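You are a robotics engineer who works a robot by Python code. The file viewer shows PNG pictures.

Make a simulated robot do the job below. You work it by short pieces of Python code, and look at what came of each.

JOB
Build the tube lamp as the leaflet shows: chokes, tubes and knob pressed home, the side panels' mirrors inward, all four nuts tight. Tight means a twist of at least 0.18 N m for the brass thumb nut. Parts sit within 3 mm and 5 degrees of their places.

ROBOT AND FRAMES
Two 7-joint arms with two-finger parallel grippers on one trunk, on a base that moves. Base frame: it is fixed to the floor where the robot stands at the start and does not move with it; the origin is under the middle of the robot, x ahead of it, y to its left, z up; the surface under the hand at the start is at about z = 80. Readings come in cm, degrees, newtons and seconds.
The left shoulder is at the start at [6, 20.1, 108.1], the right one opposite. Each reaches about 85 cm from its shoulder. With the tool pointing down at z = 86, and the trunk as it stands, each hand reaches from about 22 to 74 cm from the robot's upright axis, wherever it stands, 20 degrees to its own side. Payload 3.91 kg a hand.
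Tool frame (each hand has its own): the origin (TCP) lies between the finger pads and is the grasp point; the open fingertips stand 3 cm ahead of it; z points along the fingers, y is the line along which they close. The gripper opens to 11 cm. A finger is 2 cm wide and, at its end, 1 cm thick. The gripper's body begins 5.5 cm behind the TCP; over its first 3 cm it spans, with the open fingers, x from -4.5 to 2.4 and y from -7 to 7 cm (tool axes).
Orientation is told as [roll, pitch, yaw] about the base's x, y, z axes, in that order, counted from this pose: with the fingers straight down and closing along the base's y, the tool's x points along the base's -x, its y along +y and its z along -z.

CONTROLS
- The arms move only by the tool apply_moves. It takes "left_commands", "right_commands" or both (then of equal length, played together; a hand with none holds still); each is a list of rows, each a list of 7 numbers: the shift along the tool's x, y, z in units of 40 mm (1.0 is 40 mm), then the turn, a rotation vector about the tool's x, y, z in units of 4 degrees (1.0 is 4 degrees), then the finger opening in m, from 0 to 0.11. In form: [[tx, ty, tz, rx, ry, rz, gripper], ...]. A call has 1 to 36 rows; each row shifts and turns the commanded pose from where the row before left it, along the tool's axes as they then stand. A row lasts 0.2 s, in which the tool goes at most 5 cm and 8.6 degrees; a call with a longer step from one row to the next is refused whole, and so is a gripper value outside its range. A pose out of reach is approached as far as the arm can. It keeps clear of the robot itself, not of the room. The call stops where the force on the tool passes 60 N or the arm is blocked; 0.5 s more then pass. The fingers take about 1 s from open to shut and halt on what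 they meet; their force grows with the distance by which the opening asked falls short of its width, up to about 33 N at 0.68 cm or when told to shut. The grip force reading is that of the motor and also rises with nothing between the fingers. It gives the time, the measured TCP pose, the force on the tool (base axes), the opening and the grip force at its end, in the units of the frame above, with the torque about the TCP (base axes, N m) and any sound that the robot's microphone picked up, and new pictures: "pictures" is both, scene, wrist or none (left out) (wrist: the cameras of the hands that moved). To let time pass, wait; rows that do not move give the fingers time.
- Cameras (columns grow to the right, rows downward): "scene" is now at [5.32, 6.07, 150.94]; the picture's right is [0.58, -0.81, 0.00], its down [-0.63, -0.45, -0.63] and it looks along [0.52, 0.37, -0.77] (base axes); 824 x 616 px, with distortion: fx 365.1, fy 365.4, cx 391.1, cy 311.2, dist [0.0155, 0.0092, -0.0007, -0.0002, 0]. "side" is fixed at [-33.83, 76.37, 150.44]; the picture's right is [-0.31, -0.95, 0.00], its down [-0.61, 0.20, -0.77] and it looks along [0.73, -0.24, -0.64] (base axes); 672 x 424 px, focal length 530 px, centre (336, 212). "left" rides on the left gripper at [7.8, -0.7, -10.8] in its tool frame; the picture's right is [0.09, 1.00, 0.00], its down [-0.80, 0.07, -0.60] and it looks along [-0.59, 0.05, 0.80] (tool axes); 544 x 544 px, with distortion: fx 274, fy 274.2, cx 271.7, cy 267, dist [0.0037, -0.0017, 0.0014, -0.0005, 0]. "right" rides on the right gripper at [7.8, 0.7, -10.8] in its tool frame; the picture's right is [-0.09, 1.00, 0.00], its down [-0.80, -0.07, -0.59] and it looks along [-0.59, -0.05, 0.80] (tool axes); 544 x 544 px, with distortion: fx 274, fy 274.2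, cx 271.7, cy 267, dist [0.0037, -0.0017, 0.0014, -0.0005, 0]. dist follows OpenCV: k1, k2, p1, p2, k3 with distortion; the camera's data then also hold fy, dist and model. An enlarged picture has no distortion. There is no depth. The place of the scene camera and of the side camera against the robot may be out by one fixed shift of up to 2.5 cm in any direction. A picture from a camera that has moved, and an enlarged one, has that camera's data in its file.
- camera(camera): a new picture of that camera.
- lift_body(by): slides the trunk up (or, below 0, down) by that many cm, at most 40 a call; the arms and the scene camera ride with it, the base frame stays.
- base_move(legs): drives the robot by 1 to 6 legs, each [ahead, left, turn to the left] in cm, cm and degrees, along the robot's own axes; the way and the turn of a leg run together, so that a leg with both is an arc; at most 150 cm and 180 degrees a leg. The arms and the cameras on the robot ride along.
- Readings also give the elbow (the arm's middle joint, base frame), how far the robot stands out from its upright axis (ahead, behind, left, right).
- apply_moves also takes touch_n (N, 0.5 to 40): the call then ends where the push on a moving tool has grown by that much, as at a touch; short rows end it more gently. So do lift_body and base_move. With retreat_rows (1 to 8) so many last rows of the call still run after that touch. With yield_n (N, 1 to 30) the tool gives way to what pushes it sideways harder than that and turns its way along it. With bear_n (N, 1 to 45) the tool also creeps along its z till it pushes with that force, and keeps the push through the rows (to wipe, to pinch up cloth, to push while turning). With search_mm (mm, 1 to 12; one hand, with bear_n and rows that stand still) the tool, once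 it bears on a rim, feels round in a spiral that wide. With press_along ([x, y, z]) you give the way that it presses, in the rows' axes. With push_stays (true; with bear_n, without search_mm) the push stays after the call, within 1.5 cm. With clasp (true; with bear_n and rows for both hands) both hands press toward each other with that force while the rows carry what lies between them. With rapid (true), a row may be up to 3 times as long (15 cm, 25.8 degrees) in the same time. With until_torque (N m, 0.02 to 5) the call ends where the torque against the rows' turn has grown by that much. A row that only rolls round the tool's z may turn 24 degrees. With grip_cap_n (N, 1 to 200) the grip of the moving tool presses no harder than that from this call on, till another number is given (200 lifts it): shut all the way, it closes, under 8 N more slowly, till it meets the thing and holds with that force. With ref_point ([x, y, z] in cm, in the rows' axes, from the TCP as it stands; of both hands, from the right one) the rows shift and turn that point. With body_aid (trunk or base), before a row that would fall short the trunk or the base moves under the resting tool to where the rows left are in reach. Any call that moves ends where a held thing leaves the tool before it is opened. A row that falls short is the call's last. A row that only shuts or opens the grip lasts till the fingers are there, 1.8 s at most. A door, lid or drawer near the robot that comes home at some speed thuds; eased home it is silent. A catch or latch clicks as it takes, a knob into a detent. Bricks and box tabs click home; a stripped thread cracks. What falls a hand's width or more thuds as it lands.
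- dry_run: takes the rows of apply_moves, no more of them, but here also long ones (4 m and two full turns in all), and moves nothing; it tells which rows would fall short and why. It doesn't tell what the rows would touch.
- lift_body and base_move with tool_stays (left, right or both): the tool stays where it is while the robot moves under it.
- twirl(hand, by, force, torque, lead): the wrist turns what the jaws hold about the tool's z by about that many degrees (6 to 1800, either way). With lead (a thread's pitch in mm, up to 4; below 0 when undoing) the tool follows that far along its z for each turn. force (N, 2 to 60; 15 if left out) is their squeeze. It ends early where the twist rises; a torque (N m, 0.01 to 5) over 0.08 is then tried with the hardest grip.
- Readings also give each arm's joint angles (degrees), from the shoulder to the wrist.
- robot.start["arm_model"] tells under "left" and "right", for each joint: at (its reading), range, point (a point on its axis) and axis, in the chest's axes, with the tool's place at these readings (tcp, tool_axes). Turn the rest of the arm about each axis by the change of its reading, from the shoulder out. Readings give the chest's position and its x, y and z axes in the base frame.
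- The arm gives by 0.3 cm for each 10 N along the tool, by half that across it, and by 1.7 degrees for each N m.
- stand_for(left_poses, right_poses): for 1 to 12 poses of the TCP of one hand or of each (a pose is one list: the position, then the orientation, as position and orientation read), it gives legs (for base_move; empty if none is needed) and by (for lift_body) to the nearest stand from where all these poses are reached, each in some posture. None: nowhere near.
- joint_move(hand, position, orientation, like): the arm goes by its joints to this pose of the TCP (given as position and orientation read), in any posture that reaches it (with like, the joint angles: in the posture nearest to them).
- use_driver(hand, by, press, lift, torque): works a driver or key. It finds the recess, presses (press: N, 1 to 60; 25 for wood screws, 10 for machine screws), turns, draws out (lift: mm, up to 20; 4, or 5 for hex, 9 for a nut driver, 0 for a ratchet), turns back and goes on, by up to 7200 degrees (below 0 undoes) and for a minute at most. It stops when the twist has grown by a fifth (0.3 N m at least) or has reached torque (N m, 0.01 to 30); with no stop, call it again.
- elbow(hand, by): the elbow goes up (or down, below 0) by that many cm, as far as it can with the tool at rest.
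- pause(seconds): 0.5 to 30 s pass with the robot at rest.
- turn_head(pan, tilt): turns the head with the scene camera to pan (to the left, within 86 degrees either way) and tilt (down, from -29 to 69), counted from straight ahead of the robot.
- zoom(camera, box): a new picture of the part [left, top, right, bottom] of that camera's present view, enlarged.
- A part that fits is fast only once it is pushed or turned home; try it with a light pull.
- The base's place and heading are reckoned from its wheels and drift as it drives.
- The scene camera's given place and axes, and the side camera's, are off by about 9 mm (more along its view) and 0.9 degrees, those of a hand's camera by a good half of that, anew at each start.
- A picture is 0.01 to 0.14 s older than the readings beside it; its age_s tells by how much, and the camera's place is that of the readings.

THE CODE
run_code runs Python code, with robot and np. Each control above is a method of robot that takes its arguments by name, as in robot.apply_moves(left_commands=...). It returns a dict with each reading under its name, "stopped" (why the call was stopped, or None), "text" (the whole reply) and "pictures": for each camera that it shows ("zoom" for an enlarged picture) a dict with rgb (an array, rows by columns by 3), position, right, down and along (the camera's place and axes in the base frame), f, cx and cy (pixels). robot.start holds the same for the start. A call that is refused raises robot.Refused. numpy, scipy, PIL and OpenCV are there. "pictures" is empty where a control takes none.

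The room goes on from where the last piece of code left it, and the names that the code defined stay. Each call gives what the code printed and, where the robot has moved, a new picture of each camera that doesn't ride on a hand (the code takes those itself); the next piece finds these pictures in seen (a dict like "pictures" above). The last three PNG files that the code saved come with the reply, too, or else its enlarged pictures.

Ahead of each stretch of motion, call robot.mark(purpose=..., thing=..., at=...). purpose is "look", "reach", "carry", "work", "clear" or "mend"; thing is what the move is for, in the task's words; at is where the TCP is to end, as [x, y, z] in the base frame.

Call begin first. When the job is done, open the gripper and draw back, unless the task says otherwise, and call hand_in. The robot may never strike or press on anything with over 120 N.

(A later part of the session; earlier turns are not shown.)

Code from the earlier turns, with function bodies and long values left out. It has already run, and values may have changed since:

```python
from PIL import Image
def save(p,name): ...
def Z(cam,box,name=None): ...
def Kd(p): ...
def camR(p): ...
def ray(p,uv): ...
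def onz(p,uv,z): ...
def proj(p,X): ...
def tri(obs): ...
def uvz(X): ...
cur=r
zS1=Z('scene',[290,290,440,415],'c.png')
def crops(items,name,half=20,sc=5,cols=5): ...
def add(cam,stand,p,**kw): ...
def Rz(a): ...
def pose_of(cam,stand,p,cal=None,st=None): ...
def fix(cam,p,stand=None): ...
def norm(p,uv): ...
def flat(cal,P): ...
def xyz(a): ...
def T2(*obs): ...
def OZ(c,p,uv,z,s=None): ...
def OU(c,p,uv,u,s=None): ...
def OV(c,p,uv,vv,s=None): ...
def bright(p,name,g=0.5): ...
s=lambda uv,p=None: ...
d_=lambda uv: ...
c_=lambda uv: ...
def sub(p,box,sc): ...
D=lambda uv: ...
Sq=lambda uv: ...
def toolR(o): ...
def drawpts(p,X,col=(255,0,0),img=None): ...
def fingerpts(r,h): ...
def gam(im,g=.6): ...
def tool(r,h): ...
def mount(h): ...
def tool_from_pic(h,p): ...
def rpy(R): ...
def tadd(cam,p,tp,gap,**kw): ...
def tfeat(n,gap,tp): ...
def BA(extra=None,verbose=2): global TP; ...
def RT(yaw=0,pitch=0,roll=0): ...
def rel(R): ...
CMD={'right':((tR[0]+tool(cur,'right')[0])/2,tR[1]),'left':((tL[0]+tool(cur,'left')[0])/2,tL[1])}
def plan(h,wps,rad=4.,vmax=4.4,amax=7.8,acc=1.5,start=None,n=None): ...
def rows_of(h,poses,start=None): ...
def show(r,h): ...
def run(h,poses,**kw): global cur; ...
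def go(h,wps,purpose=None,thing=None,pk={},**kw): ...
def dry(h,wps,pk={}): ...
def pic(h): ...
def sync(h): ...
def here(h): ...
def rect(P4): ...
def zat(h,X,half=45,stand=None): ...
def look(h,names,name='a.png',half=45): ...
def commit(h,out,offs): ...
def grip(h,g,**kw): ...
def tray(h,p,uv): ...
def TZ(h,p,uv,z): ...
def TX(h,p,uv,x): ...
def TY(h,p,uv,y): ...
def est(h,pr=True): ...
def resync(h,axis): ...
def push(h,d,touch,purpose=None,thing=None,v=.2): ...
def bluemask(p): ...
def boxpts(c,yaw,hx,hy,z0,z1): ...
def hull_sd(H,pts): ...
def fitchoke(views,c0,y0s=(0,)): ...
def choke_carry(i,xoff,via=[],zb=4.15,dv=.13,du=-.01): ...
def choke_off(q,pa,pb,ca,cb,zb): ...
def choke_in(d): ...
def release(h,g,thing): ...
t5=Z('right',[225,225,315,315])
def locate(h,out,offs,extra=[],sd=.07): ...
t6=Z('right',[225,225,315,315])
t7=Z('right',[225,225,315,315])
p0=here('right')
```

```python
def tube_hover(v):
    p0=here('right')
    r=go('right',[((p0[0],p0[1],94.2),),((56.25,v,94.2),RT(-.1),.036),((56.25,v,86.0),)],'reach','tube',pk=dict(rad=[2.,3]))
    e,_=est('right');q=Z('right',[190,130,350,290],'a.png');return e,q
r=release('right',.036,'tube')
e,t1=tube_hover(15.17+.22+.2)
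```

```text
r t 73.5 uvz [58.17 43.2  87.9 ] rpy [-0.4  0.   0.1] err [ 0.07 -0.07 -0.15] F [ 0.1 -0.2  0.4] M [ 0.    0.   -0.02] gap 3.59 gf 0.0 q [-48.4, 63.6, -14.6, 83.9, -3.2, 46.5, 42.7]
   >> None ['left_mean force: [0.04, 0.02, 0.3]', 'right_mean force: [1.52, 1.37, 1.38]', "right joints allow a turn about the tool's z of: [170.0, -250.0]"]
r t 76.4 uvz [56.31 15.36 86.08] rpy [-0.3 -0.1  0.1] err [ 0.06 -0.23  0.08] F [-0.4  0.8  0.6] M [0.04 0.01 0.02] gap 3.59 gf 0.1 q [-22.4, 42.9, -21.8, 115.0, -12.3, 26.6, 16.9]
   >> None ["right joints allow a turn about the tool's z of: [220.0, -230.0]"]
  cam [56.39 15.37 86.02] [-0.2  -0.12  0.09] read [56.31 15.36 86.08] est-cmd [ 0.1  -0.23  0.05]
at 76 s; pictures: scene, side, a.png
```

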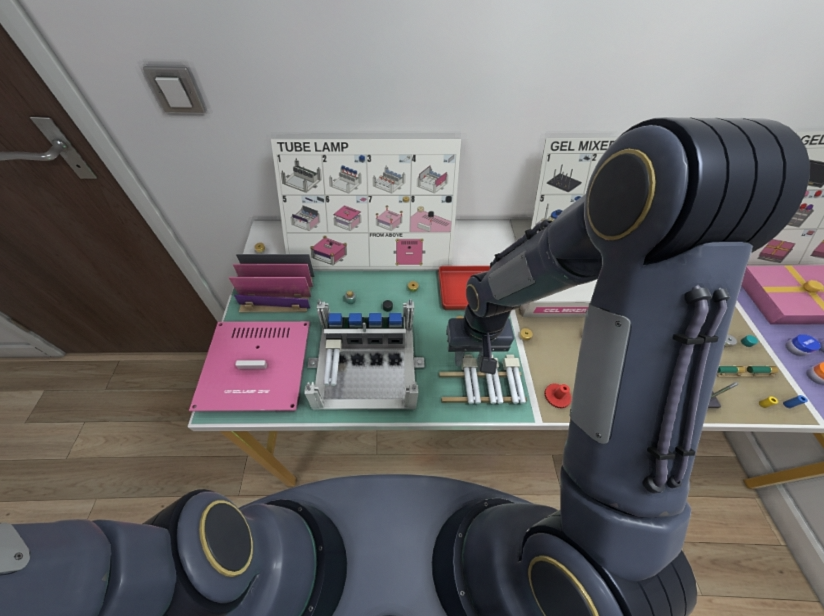

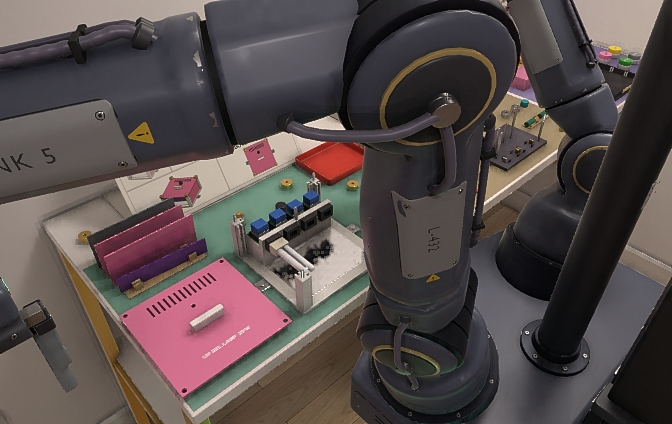

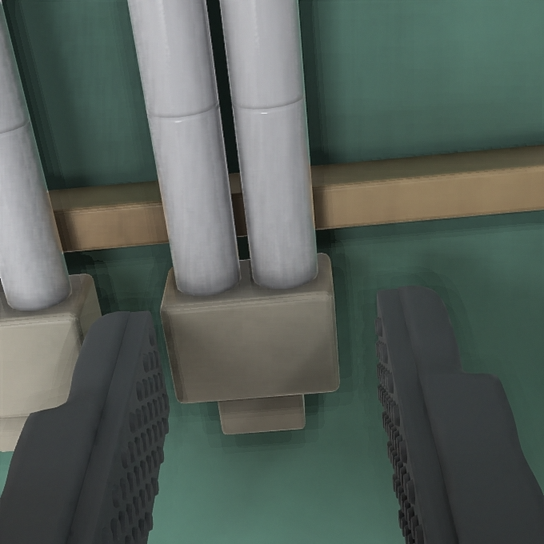

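```python
SK=[36.87+d*4.19 for d in (1.5,.5,-.5,-1.5)]
def tube_pick(q,e,c4,bias=.16):
    z=e[2]-82.57;c=rect([TZ('right',q,uv,z) for uv in c4]);print(c)
    p0=here('right');d=np.array([-(c[0][0]+.28)-.08,c[0][1]+bias+.04,0])
    r=go('right',[(p0+d+[0,0,-.4],),(p0+d+[0,0,84.08-e[2]],)],'reach','tube',pk=dict(rad=.2,vmax=.5,acc=.5),touch_n=4)
    if r['stopped']: return None
    r=run('right',[(xyz(here('right')+[0,-bias,0]),CMD['right'][1],0.)])
    if r['right_gripper_force']<25: r=grip('right',0.)
    e2,_=est('right');t=Z('right',[190,130,350,290],'a.png');return e2
def tube_carry(i,zg,back=56.6,dv=.1):
    p0=here('right');zt=88.0+(zg-83.8)+.03
    r=go('right',[((p0[0],p0[1],94.8),),((back,SK[i]+dv,94.8),RT(0)),((back,SK[i]+dv,zt),)],'carry','tube',pk=dict(rad=2.5))
    e,_=est('right');q=Z('right',[205,205,335,335]);Image.fromarray(gam(q['rgb'],.5)).save('b.png');return e,q
eg=tube_pick(t1,e,[(160,312),(334,295),(340,390),(177,404)])
if eg is not None: e,t5=tube_carry(1,eg[2],back=56.35)
```

```text
(array([-0.24, -0.3 ,  3.48]), np.float64(2.96), np.float64(89.7), np.float64(1.86), np.float64(-179.8))
r t 77.7 uvz [56.12 15.35 84.04] rpy [-0.3 -0.1  0.1] err [-0.01 -0.14  0.01] F [ 0.7 -0.2  0.4] M [-0.01  0.03  0.03] gap 3.59 gf 0.1 q [-21.1, 46.1, -21.6, 115.1, -12.3, 23.3, 16.8]
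   >> None ["right joints allow a turn about the tool's z of: [220.0, -230.0]"]
r t 78.4 uvz [56.18 15.18 84.08] rpy [-0.4 -0.1  0.1] err [ 0.04 -0.15  0.05] F [-0.2 -0.6 -0.8] M [ 0.04 -0.01 -0.02] gap 2.88 gf 33.2 q [-21.0, 45.9, -21.6, 115.1, -12.3, 23.4, 16.7]
   >> None ["right joints allow a turn about the tool's z of: [220.0, -230.0]"]
  cam [56.2  15.24 84.  ] [-0.23 -0.09  0.15] read [56.18 15.18 84.08] est-cmd [ 0.06 -0.12  0.01]
r t 81.2 uvz [56.49 38.88 88.13] rpy [-0.1  0.1  0.2] err [ 0.14 -0.18 -0.14] F [ 0.1  0.  -0.7] M [ 0.01 -0.04  0.01] gap 2.87 gf 33.5 q [-46.7, 57.8, -14.6, 94.4, -5.2, 41.2, 41.8]
   >> None ["right joints allow a turn about the tool's z of: [180.0, -250.0]"]
  cam [56.45 39.   88.2 ] [-0.08  0.03  0.01] read [56.49 38.88 88.13] est-cmd [ 0.12 -0.12 -0.11]
at 81 s; pictures: scene, side, a.png, b.png
```

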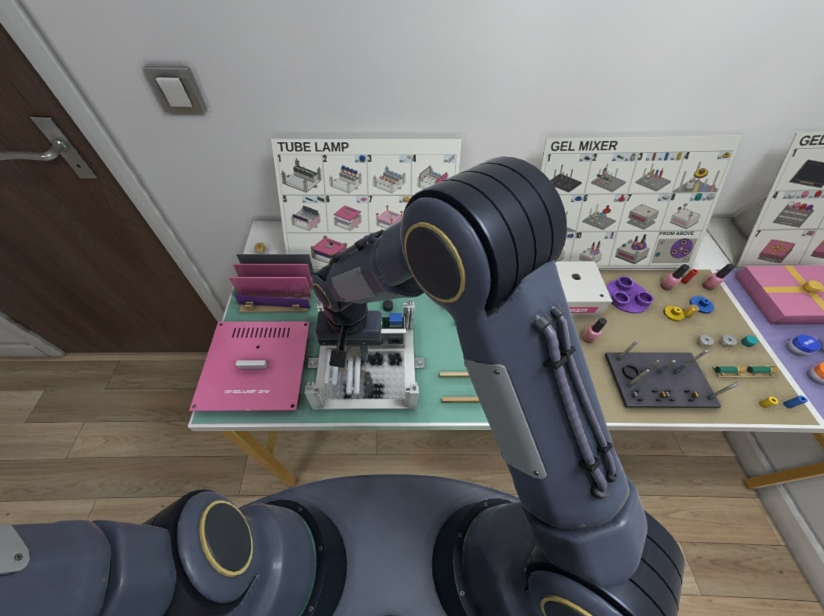

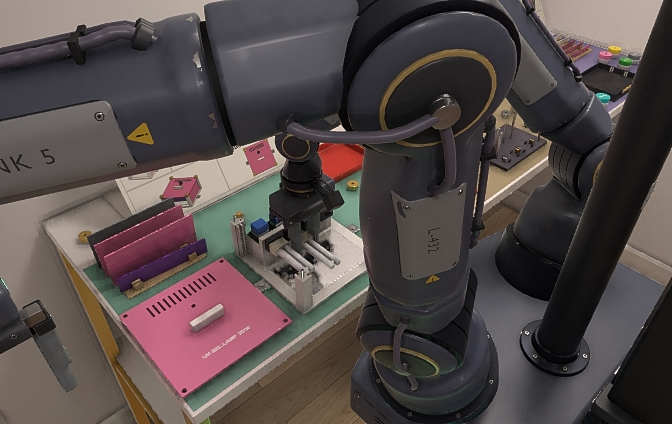

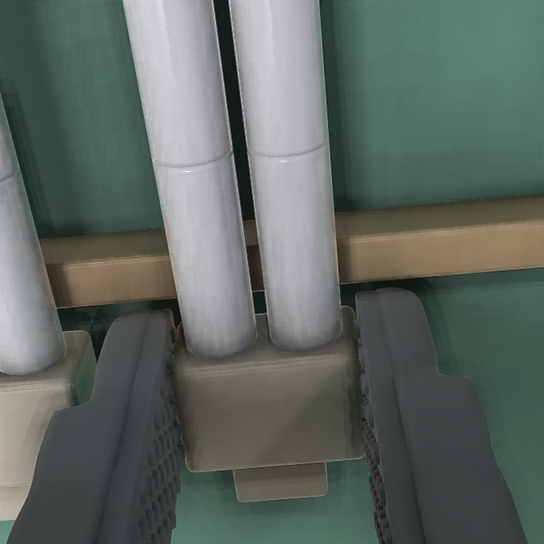

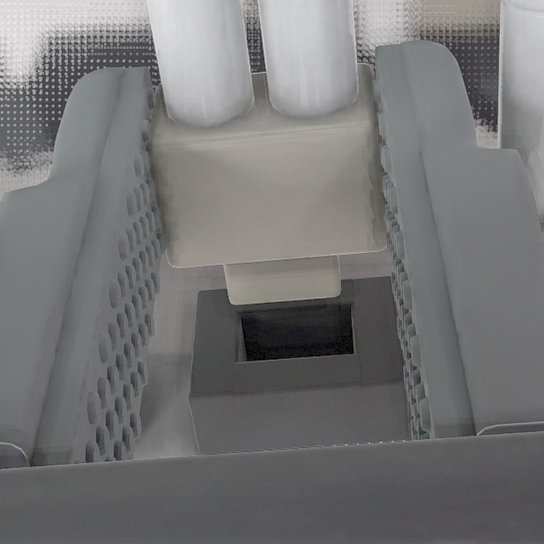

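```python
def tube_in(q,e,zg,ha,hb,pa,pb):
    zh=e[2]-86.43;zp=zg-82.17
    A,B,C,E=TZ('right',q,ha,zh),TZ('right',q,hb,zh),TZ('right',q,pa,zp),TZ('right',q,pb,zp)
    dv=(A[1]+B[1]-C[1]-E[1])/2;dz=(zp-zh)-.05;gap=(C[0]+E[0]-A[0]-B[0])/2
    print(A,B,C,E,'dv',round(dv,2),'dz',round(dz,2),'gap',round(gap,2))
    p0=here('right')
    r=go('right',[(p0+[.2,dv,dz],),(p0+[gap+1.9,dv,dz],)],'work','tube',pk=dict(rad=.1,vmax=.4,acc=.4),touch_n=13)
    print(resync('right',[1,0,0]),'went',here('right')[0]-p0[0])
    if 'snap' in r['text']: r=push('right',[-.7,0,0],5,v=.14)
    t6=Z('right',[225,225,315,315]);Image.fromarray(gam(t6['rgb'],.5)).save('c.png');return r
r=tube_in(t5,e,eg[2],(233,363),(357,353),(229,305),(341,295))
```

```text
[-3.25 -0.83  1.73] [-3.24  0.97  1.73] [-2.29 -0.78  1.87] [-2.26  0.81  1.87] dv 0.05 dz 0.09 gap 0.97
r t 83.3 uvz [58.28 39.04 88.24] rpy [-0.   0.2 -0.2] err [-0.94 -0.08 -0.12] F [-3.3  0.5 -0.5] M [ 0.04  0.   -0.05] gap 2.87 gf 32.8 q [-44.9, 59.1, -14.5, 90.5, -5.2, 43.6, 40.5]
   >> stopped in row 8 (right hand): the force on the tool changed by as much as was asked; the commanded pose now lies on the row's line, as far along as the tool got ["right joints allow a turn about the tool's z of: [180.0, -250.0]", 'heard: snap', "stopped in row 8 (right hand): the force on the tool changed by as much as was asked; the commanded pose now lies on the row's line, as far along as the tool got"]
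[58.29 39.12 88.36] went 1.9379982849761603
r t 84.8 uvz [58.04 39.04 88.3 ] rpy [-0.1  0.3 -0.2] err [ 0.46 -0.08 -0.06] F [-1.9 -0.2  0.5] M [-0.03  0.04  0.02] gap 2.87 gf 32.7 q [-45.1, 59.0, -14.5, 90.6, -5.2, 43.6, 40.6]
   >> stopped in row 5 (right hand): the force on the tool changed by as much as was asked; the commanded pose now lies on the row's line, as far along as the tool got ["right joints allow a turn about the tool's z of: [180.0, -250.0]", 'heard: pop', "stopped in row 5 (right hand): the force on the tool changed by as much as was asked; the commanded pose now lies on the row's line, as far along as the tool got"]
  at [58.11 39.12 88.36]
at 85 s; pictures: scene, side, c.png
```

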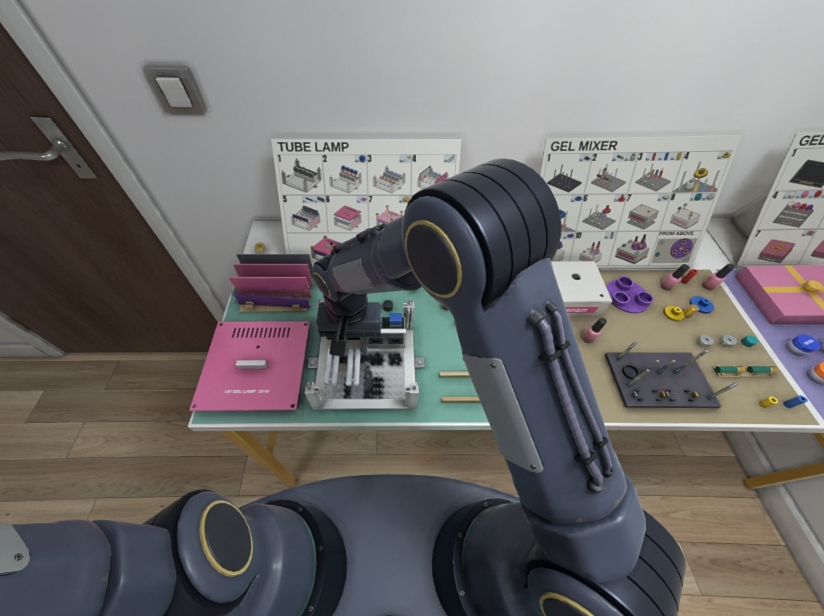

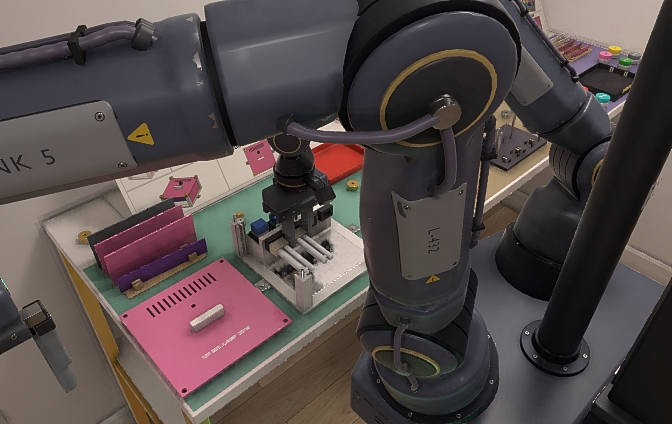

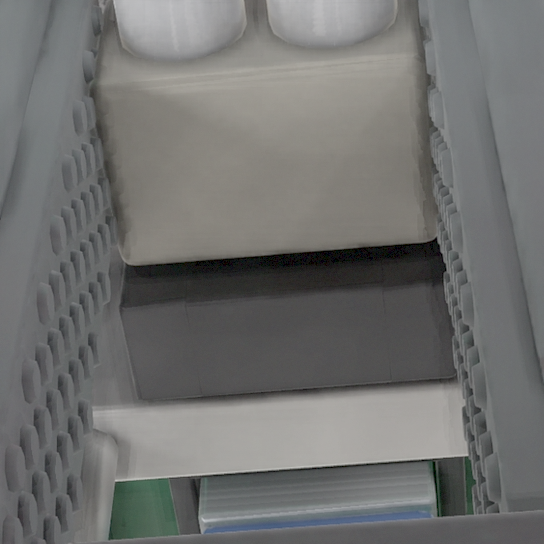

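```python
p0=here('right')
r=go('right',[(p0+[-1.05,0,0],)],'mend','tube',pk=dict(vmax=.6,acc=.6))
r=go('right',[(p0+[1.3,0,0],)],'work','tube',pk=dict(vmax=.4,acc=.4),touch_n=14)
print(resync('right',[1,0,0]))
t6=Z('right',[225,225,315,315]);Image.fromarray(gam(t6['rgb'],.5)).save('b.png')
def tube_pull():
    f=uvz(np.array(cur['right_ft_force']))[0]
    return go('right',[(here('right')+[-(3.-f)/20.,0,0],)],'work','tube',pk=dict(vmax=.15,acc=.3))
if 'snap' in r['text']: r=tube_pull()
t6=Z('right',[225,225,315,315]);Image.fromarray(gam(t6['rgb'],.5)).save('c.png')
```

```text
r t 85.6 uvz [57.27 38.95 88.26] rpy [-0.1  0.2 -0.2] err [ 0.21 -0.17 -0.1 ] F [ 0.3  0.9 -0.1] M [-0.01 -0.02  0.  ] gap 2.87 gf 33.5 q [-46.1, 58.2, -14.6, 92.8, -5.2, 42.4, 41.5]
   >> None ["right joints allow a turn about the tool's z of: [180.0, -250.0]"]
r t 87.5 uvz [58.31 39.02 88.19] rpy [-0.1  0.4 -0.2] err [-1.1  -0.1  -0.17] F [-3.5 -0.1  0.4] M [ 0.03 -0.    0.02] gap 2.87 gf 33.0 q [-44.8, 59.2, -14.4, 90.3, -5.1, 43.9, 40.5]
   >> stopped in row 7 (right hand): the force on the tool changed by as much as was asked; the commanded pose now lies on the row's line, as far along as the tool got ["right joints allow a turn about the tool's z of: [180.0, -250.0]", 'heard: snap', "stopped in row 7 (right hand): the force on the tool changed by as much as was asked; the commanded pose now lies on the row's line, as far along as the tool got"]
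[58.32 39.12 88.36]
r t 88.1 uvz [58.31 39.01 88.19] rpy [-0.1  0.3 -0.2] err [ 0.31 -0.11 -0.17] F [ 2.7  0.8 -0.7] M [ 0.01  0.15 -0.22] gap 2.87 gf 33.1 q [-45.0, 59.0, -14.5, 90.5, -5.2, 43.6, 40.5]
   >> None ["right joints allow a turn about the tool's z of: [180.0, -250.0]"]
at 88 s; pictures: scene, side, b.png, c.png
```

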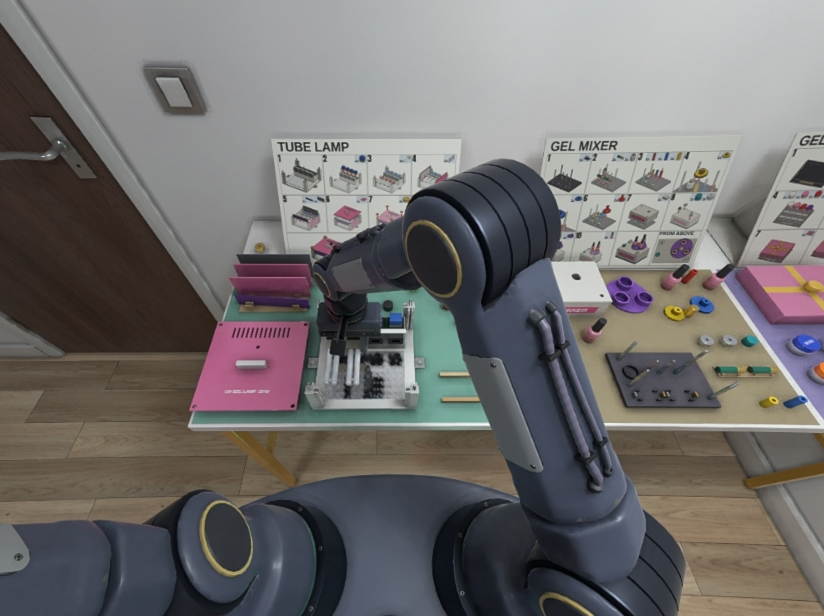

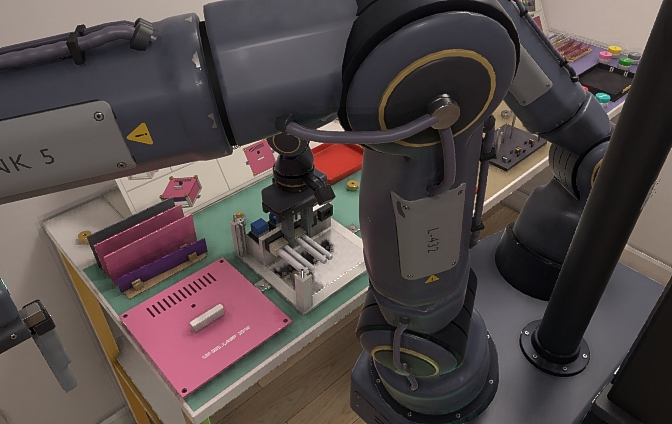

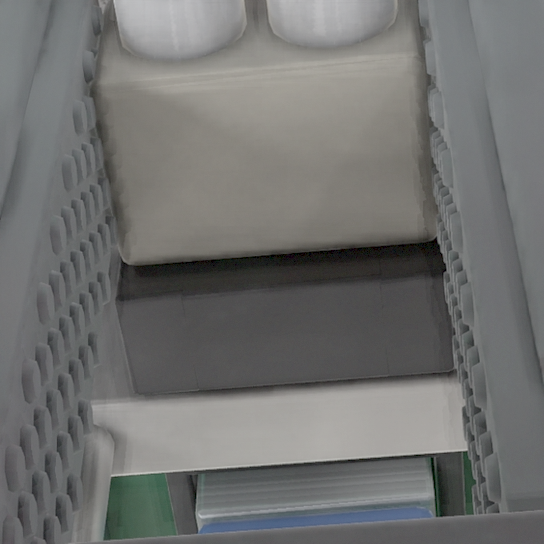

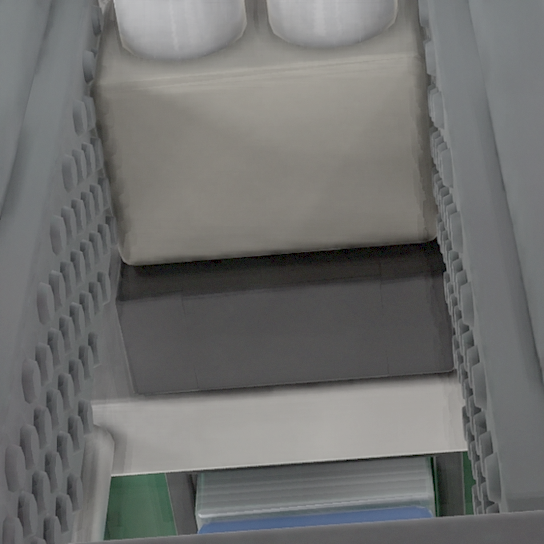

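```python
def tube_release():
    p0=here('right');robot.mark(purpose='clear',thing='tube',at=[round(float(x),1) for x in xyz(p0)])
    r=run('right',[(xyz(p0+[.1,-.04,0]),CMD['right'][1],.0325)]*3);return r
def tube_hover(v):
    p0=here('right')
    r=go('right',[((p0[0],p0[1],90.5),),((p0[0],p0[1],94.2),),((56.2,v,94.2),RT(-.1),.036),((56.2,v,86.0),)],'reach','tube',pk=dict(rad=[.1,2.,3]))
    e,_=est('right');q=Z('right',[190,130,350,290],'a.png');return e,q
r=tube_release()
e,t1=tube_hover(10.78+.16+.2)
```

```text
r t 88.8 uvz [57.96 39.03 88.26] rpy [-0.2 -0.  -0.1] err [-0.13 -0.05 -0.1 ] F [-0.3 -0.7  0.1] M [ 0.    0.01 -0.01] gap 3.29 gf 0.0 q [-45.4, 58.9, -14.6, 91.0, -5.3, 43.2, 40.8]
   >> None ['left_mean force: [0.01, 0.08, 0.07]', 'right_mean force: [0.25, 0.73, -0.33]', "right joints allow a turn about the tool's z of: [180.0, -250.0]"]
r t 91.6 uvz [56.29 10.88 85.96] rpy [-0.2 -0.  -0.1] err [ 0.09 -0.26 -0.04] F [ 0.5  0.1 -1. ] M [-0.03 -0.01  0.04] gap 3.55 gf 0.1 q [-15.8, 40.2, -22.0, 115.2, -14.0, 26.8, 11.4]
   >> None ["right joints allow a turn about the tool's z of: [230.0, -220.0]"]
  cam [56.43 11.   86.06] [-0.22 -0.06 -0.21] read [56.29 10.88 85.96] est-cmd [ 0.16 -0.2   0.01]
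at 92 s; pictures: scene, side, a.png
```

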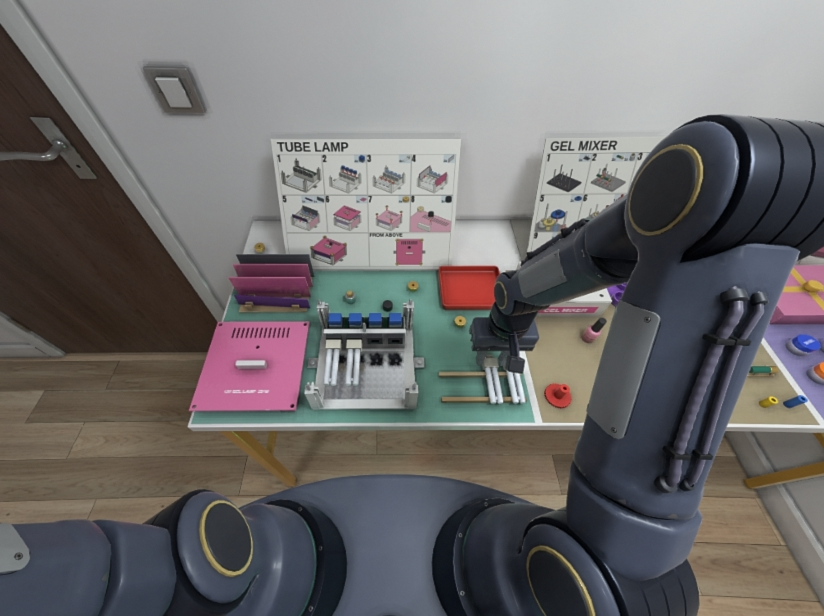

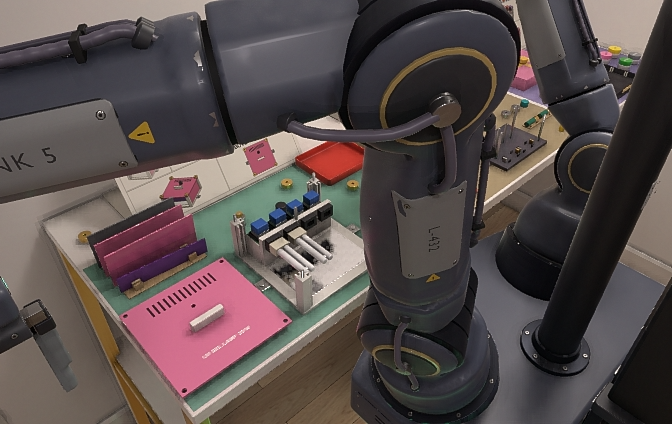

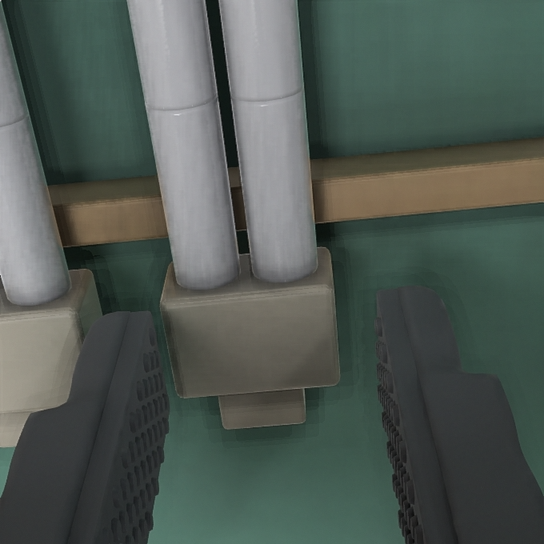

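```python
eg=tube_pick(t1,e,[(160,307),(334,290),(340,385),(177,399)],bias=.14)
if eg is not None: e,t5=tube_carry(2,eg[2]+.1,back=56.35,dv=.13)
```

```text
(array([-0.12, -0.29,  3.44]), np.float64(2.94), np.float64(89.7), np.float64(1.85), np.float64(-179.8))
r t 93.1 uvz [55.98 10.92 84.22] rpy [-0.3 -0.1 -0.1] err [ 0.02 -0.11  0.15] F [ 1.4 -0.3  0.6] M [-0.01  0.07 -0.01] gap 3.55 gf 0.0 q [-14.4, 43.0, -21.9, 115.8, -14.1, 23.1, 11.3]
   >> None ["right joints allow a turn about the tool's z of: [230.0, -230.0]"]
r t 93.9 uvz [55.97 10.73 84.14] rpy [-0.3 -0.1 -0.1] err [ 0.01 -0.15  0.07] F [ 0.7 -0.6 -0.1] M [-0.07 -0.06  0.03] gap 2.88 gf 32.9 q [-14.3, 43.0, -22.0, 115.8, -14.2, 23.0, 11.2]
   >> None ["right joints allow a turn about the tool's z of: [230.0, -230.0]"]
  cam [56.06 10.62 84.25] [-0.37 -0.13  0.04] read [55.97 10.73 84.14] est-cmd [ 0.06 -0.21  0.13]
r t 96.7 uvz [56.36 34.79 88.55] rpy [-0.3  0.  -0.1] err [ 0.01 -0.11  0.02] F [ 0.3 -0.4  0. ] M [-0.03 -0.01  0.01] gap 2.87 gf 33.0 q [-43.3, 53.6, -14.9, 99.9, -7.9, 38.9, 39.9]
   >> None ["right joints allow a turn about the tool's z of: [180.0, -250.0]"]
  cam [56.44 34.78 88.57] [-0.27 -0.02 -0.12] read [56.36 34.79 88.55] est-cmd [ 0.05 -0.12  0.03]
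at 97 s; pictures: scene, side, a.png, b.png
```

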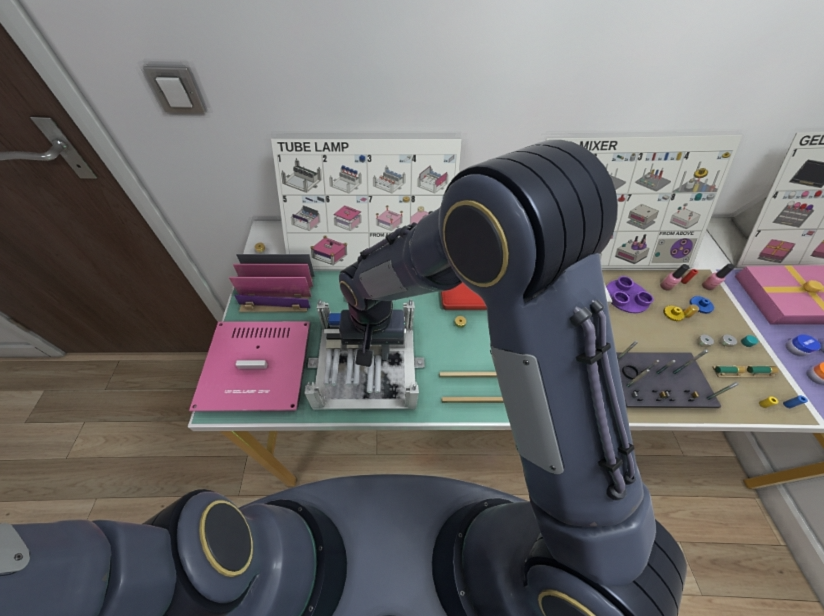

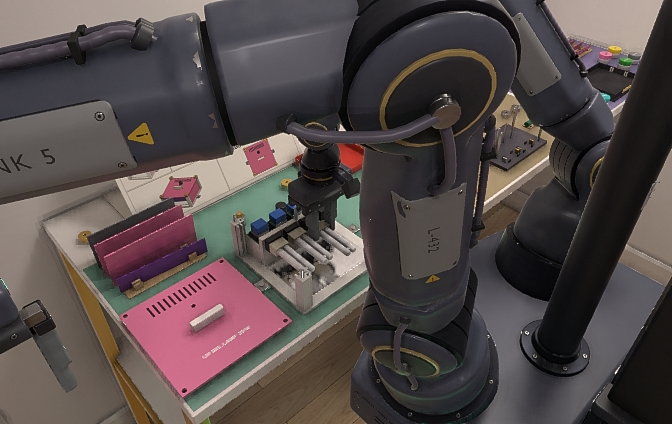

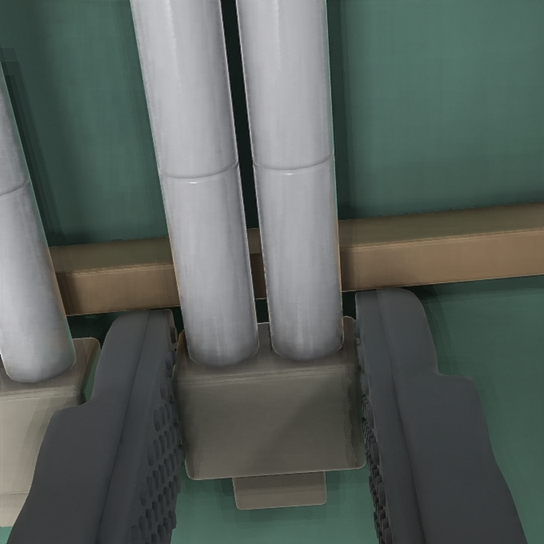

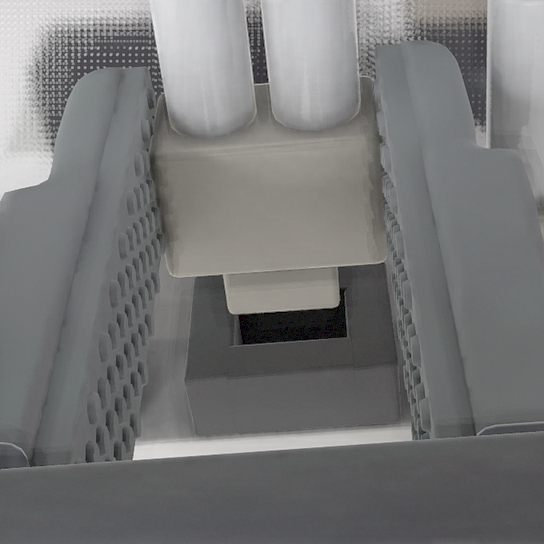

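```python
def tube_in(q,e,zg,ha,hb,pa,pb):
    zh=e[2]-86.43;zp=zg-82.17
    A,B,C,E=TZ('right',q,ha,zh),TZ('right',q,hb,zh),TZ('right',q,pa,zp),TZ('right',q,pb,zp)
    dv=(A[1]+B[1]-C[1]-E[1])/2;dz=(zp-zh)-.05;gap=(C[0]+E[0]-A[0]-B[0])/2
    print(A,B,C,E,'dv',round(dv,2),'dz',round(dz,2),'gap',round(gap,2),'face u',e[0]-A[0])
    p0=here('right')
    r=go('right',[(p0+[.2,dv,dz],),(p0+[gap+1.9,dv,dz],)],'work','tube',pk=dict(rad=.1,vmax=.4,acc=.4),touch_n=13)
    print(resync('right',[1,0,0]),'went',here('right')[0]-p0[0])
    if 'snap' in r['text']: r=tube_pull()
    t6=Z('right',[225,225,315,315]);Image.fromarray(gam(t6['rgb'],.5)).save('c.png');return r
r=tube_in(t5,e,eg[2],(230,347),(351,337),(228,315),(340,305))
```

```text
[-3.28 -0.89  2.13] [-3.26  0.9   2.13] [-2.59 -0.83  2.03] [-2.56  0.78  2.03] dv 0.03 dz -0.15 gap 0.7 face u 59.681516174964685
r t 98.9 uvz [58.02 34.86 88.23] rpy [-0.3  0.1  0.2] err [-0.92 -0.07 -0.14] F [-2.3  1.5 -1.1] M [0.01 0.02 0.04] gap 2.87 gf 33.0 q [-41.5, 55.1, -14.6, 96.5, -8.0, 40.5, 38.3]
   >> stopped in row 8 (right hand): the force on the tool changed by as much as was asked; the commanded pose now lies on the row's line, as far along as the tool got ["right joints allow a turn about the tool's z of: [180.0, -250.0]", 'heard: snap', "stopped in row 8 (right hand): the force on the tool changed by as much as was asked; the commanded pose now lies on the row's line, as far along as the tool got"]
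[58.03 34.94 88.37] went 1.6840404528424813
r t 99.5 uvz [58.02 34.86 88.23] rpy [-0.3  0.1  0.2] err [ 0.25 -0.07 -0.14] F [ 0.9 -0.2 -0.4] M [ 0.   -0.04  0.04] gap 2.87 gf 33.2 q [-41.6, 55.1, -14.7, 96.6, -8.0, 40.4, 38.3]
   >> None ["right joints allow a turn about the tool's z of: [180.0, -250.0]"]
at 100 s; pictures: scene, side, c.png
```

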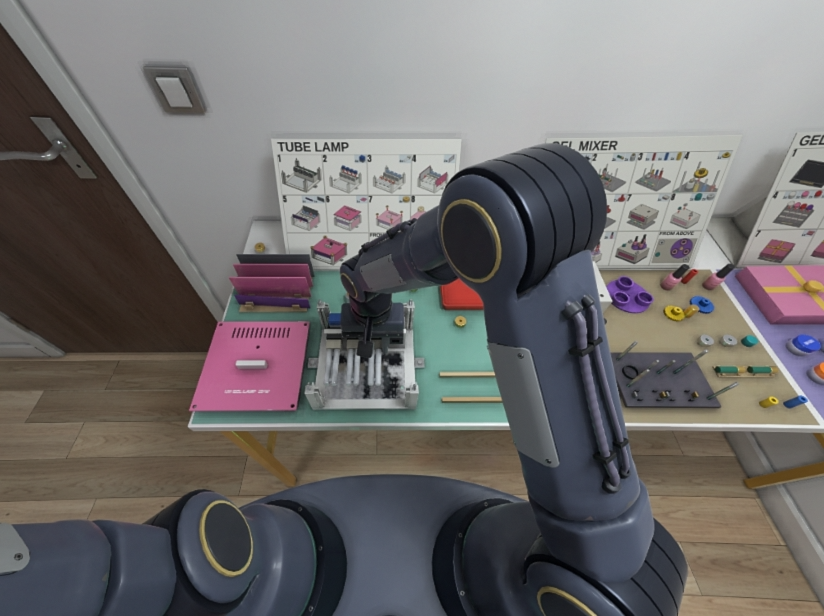

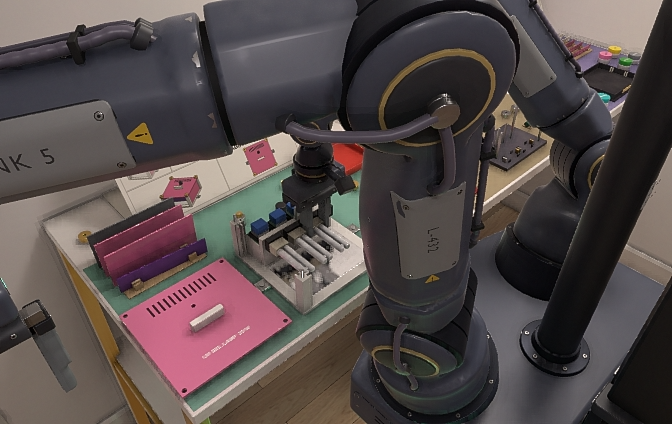

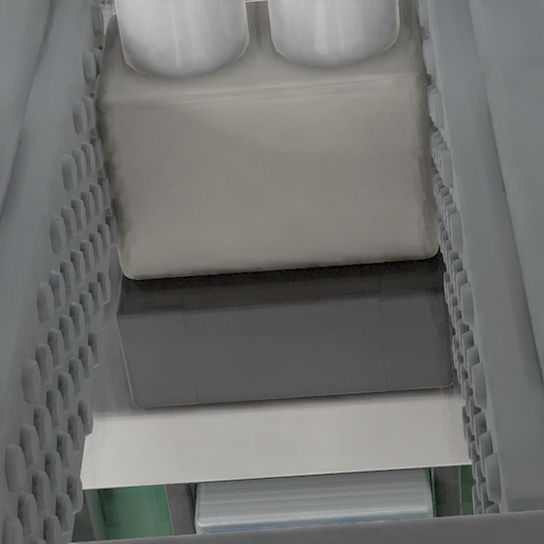

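```python
r=go('right',[(here('right')+[-.11,0,0],)],'work','tube',pk=dict(vmax=.15,acc=.3))
if 'pop' not in r['text'] and abs(uvz(tool(r,'right')[0])[0]-58.02)<.08:
    r=tube_release()
    e,t1=tube_hover(6.33+.22)
```

```text
r t 99.8 uvz [58.02 34.86 88.23] rpy [-0.3  0.   0.2] err [ 0.36 -0.07 -0.14] F [ 5.   0.4 -2.3] M [ 0.01 -0.    0.05] gap 2.87 gf 32.8 q [-41.6, 55.0, -14.7, 96.7, -8.0, 40.3, 38.4]
   >> None ["right joints allow a turn about the tool's z of: [180.0, -250.0]"]
r t 101.0 uvz [58.   34.81 88.31] rpy [-0.2  0.   0.1] err [ 0.24 -0.09 -0.06] F [ 0.   0.8 -0.3] M [ 0.01  0.   -0.01] gap 3.28 gf 0.0 q [-41.5, 54.8, -14.6, 96.9, -7.9, 40.3, 38.4]
   >> None ['left_mean force: [0.15, 0.01, -0.01]', 'right_mean force: [0.61, -0.88, 0.18]', "right joints allow a turn about the tool's z of: [180.0, -250.0]"]
r t 103.8 uvz [56.34  6.37 85.87] rpy [-0.2  0.1  0.1] err [ 0.14 -0.18 -0.13] F [-0.4  0.3 -0.7] M [ 0.01 -0.    0.  ] gap 3.58 gf 0.1 q [-8.2, 38.1, -21.6, 114.3, -15.0, 27.5, 4.4]
   >> None ["right joints allow a turn about the tool's z of: [240.0, -220.0]"]
  cam [56.3   6.45 85.92] [-0.11  0.32  0.12] read [56.34  6.37 85.87] est-cmd [ 0.12 -0.14 -0.11]
at 104 s; pictures: scene, side, a.png
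```

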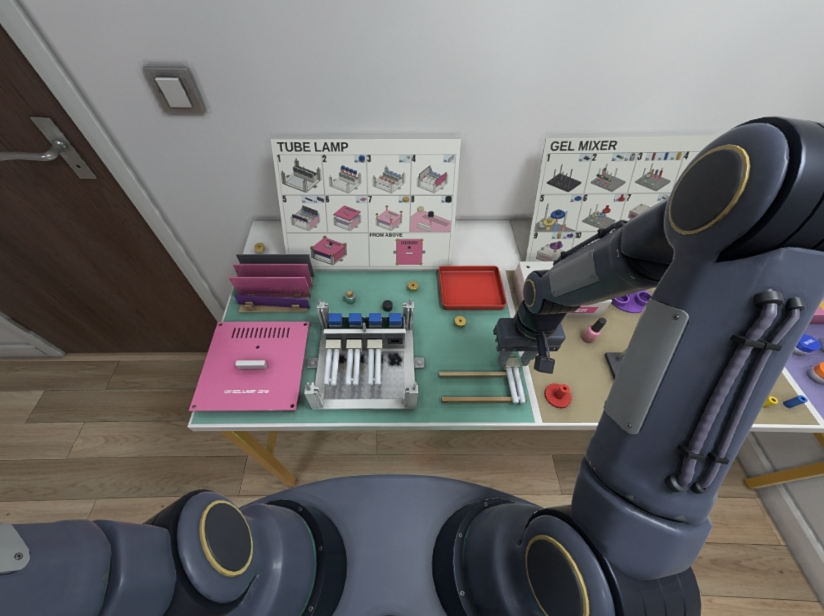

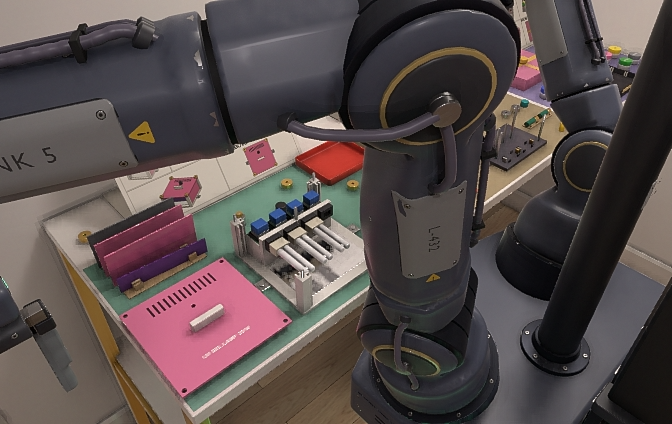

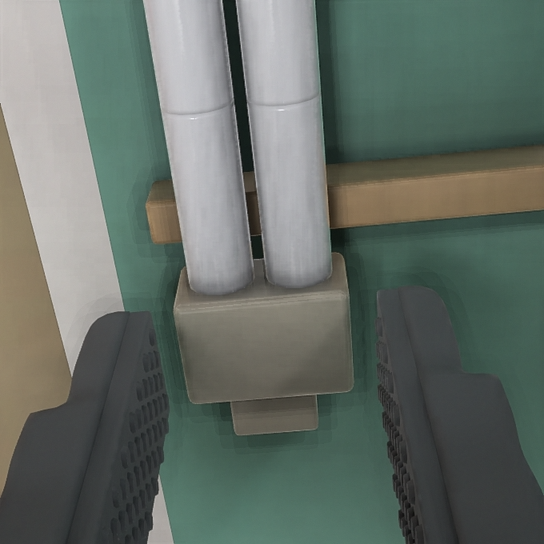

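```python
print('rail end',OZ('scene',zS1,(611,478),88.4),OZ('scene',zS1,(611,490),88.4))
eg=tube_pick(t1,e,[(174,311),(348,295),(354,391),(189,405)],bias=0.)
if eg is not None: e,t5=tube_carry(3,eg[2],back=56.5,dv=.16)
```

```text
rail end [48.4  28.92 88.4 ] [47.93 28.93 88.4 ]
(array([-0.18, -0.06,  3.32]), np.float64(2.94), np.float64(89.9), np.float64(1.87), np.float64(-179.6))
r t 105.3 uvz [56.24  6.4  84.08] rpy [-0.2  0.1  0.1] err [ 0.22 -0.13 -0.11] F [-0.1  0.   0.1] M [-0.    0.01  0.  ] gap 3.58 gf 0.1 q [-7.1, 40.9, -21.5, 114.4, -15.0, 24.3, 4.5]
   >> None ["right joints allow a turn about the tool's z of: [240.0, -220.0]"]
r t 106.1 uvz [56.33  6.36 84.19] rpy [-0.2  0.1  0.1] err [ 0.31 -0.17  0.  ] F [-0.6  0.4  0.2] M [-0.03 -0.01  0.01] gap 2.89 gf 33.4 q [-7.0, 40.9, -21.4, 114.2, -15.0, 24.6, 4.4]
   >> None ['left_mean force: [-0.06, -0.14, 0.08]', 'right_mean force: [0.1, 0.14, 0.0]', "right joints allow a turn about the tool's z of: [240.0, -220.0]"]
  cam [56.39  6.31 84.06] [-0.18  0.13  0.05] read [56.33  6.36 84.19] est-cmd [ 0.34 -0.19 -0.06]
r t 109.0 uvz [56.64 30.72 89.77] rpy [ 1.1 -0.8  0.7] err [ 0.14 -0.03  1.41] F [ -4.6 -11.   39.2] M [ 0.68 -0.31  0.4 ] gap 3.45 gf 32.8 q [-38.3, 48.1, -14.4, 104.6, -10.6, 36.9, 35.9]
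   >> None ["right joints allow a turn about the tool's z of: [190.0, -250.0]"]
  cam [56.67 30.66 89.81] [ 1.2  -0.91  0.9 ] read [56.64 30.72 89.77] est-cmd [ 0.16 -0.06  1.43]
at 109 s; pictures: scene, side, a.png, b.png
```

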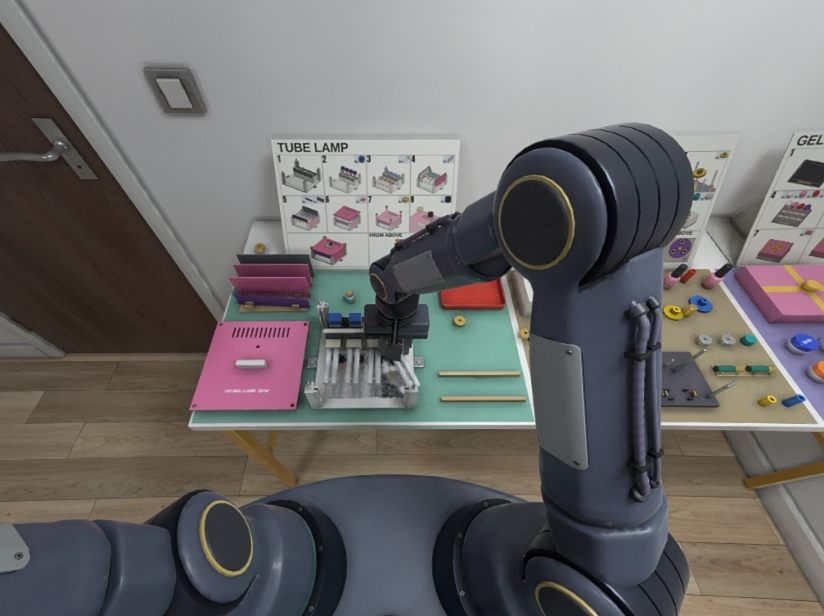

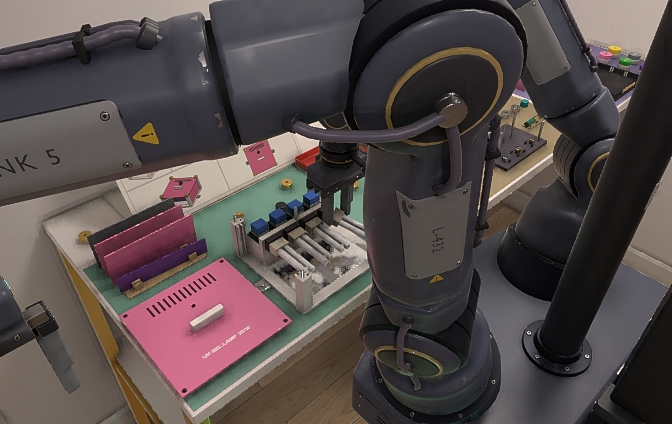

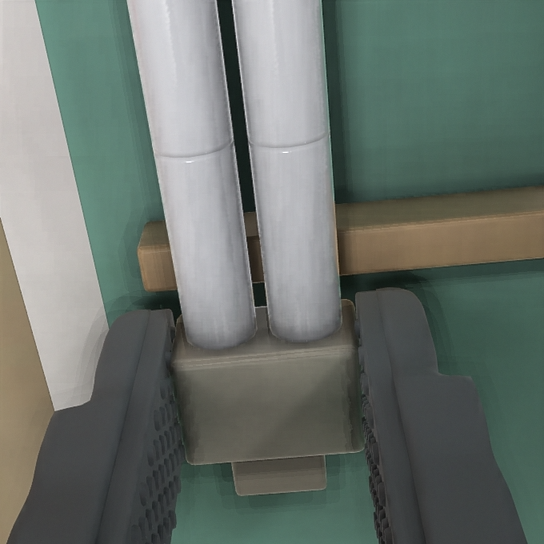

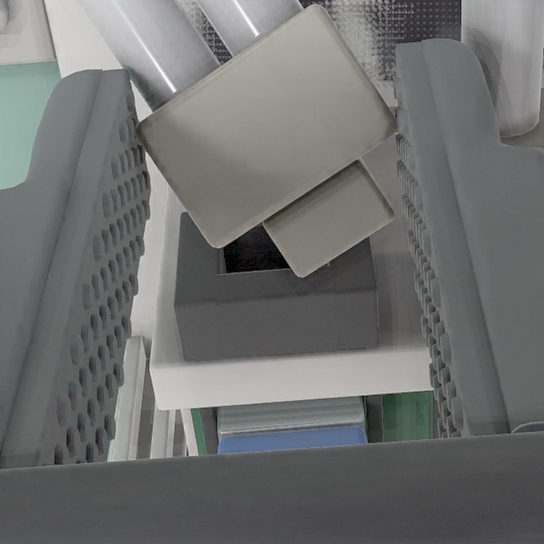

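```python
M0=pic('right');save(M0,'a.png')
M1=Z('right',[100,0,400,300]);Image.fromarray(gam(M1['rgb'],.7)).save('b.png')
M2=Z('scene',[340,325,440,415],'c.png'); M3=Z('side',[285,185,385,275])
```

```text
at 109 s; pictures: a.png, b.png, c.png
```

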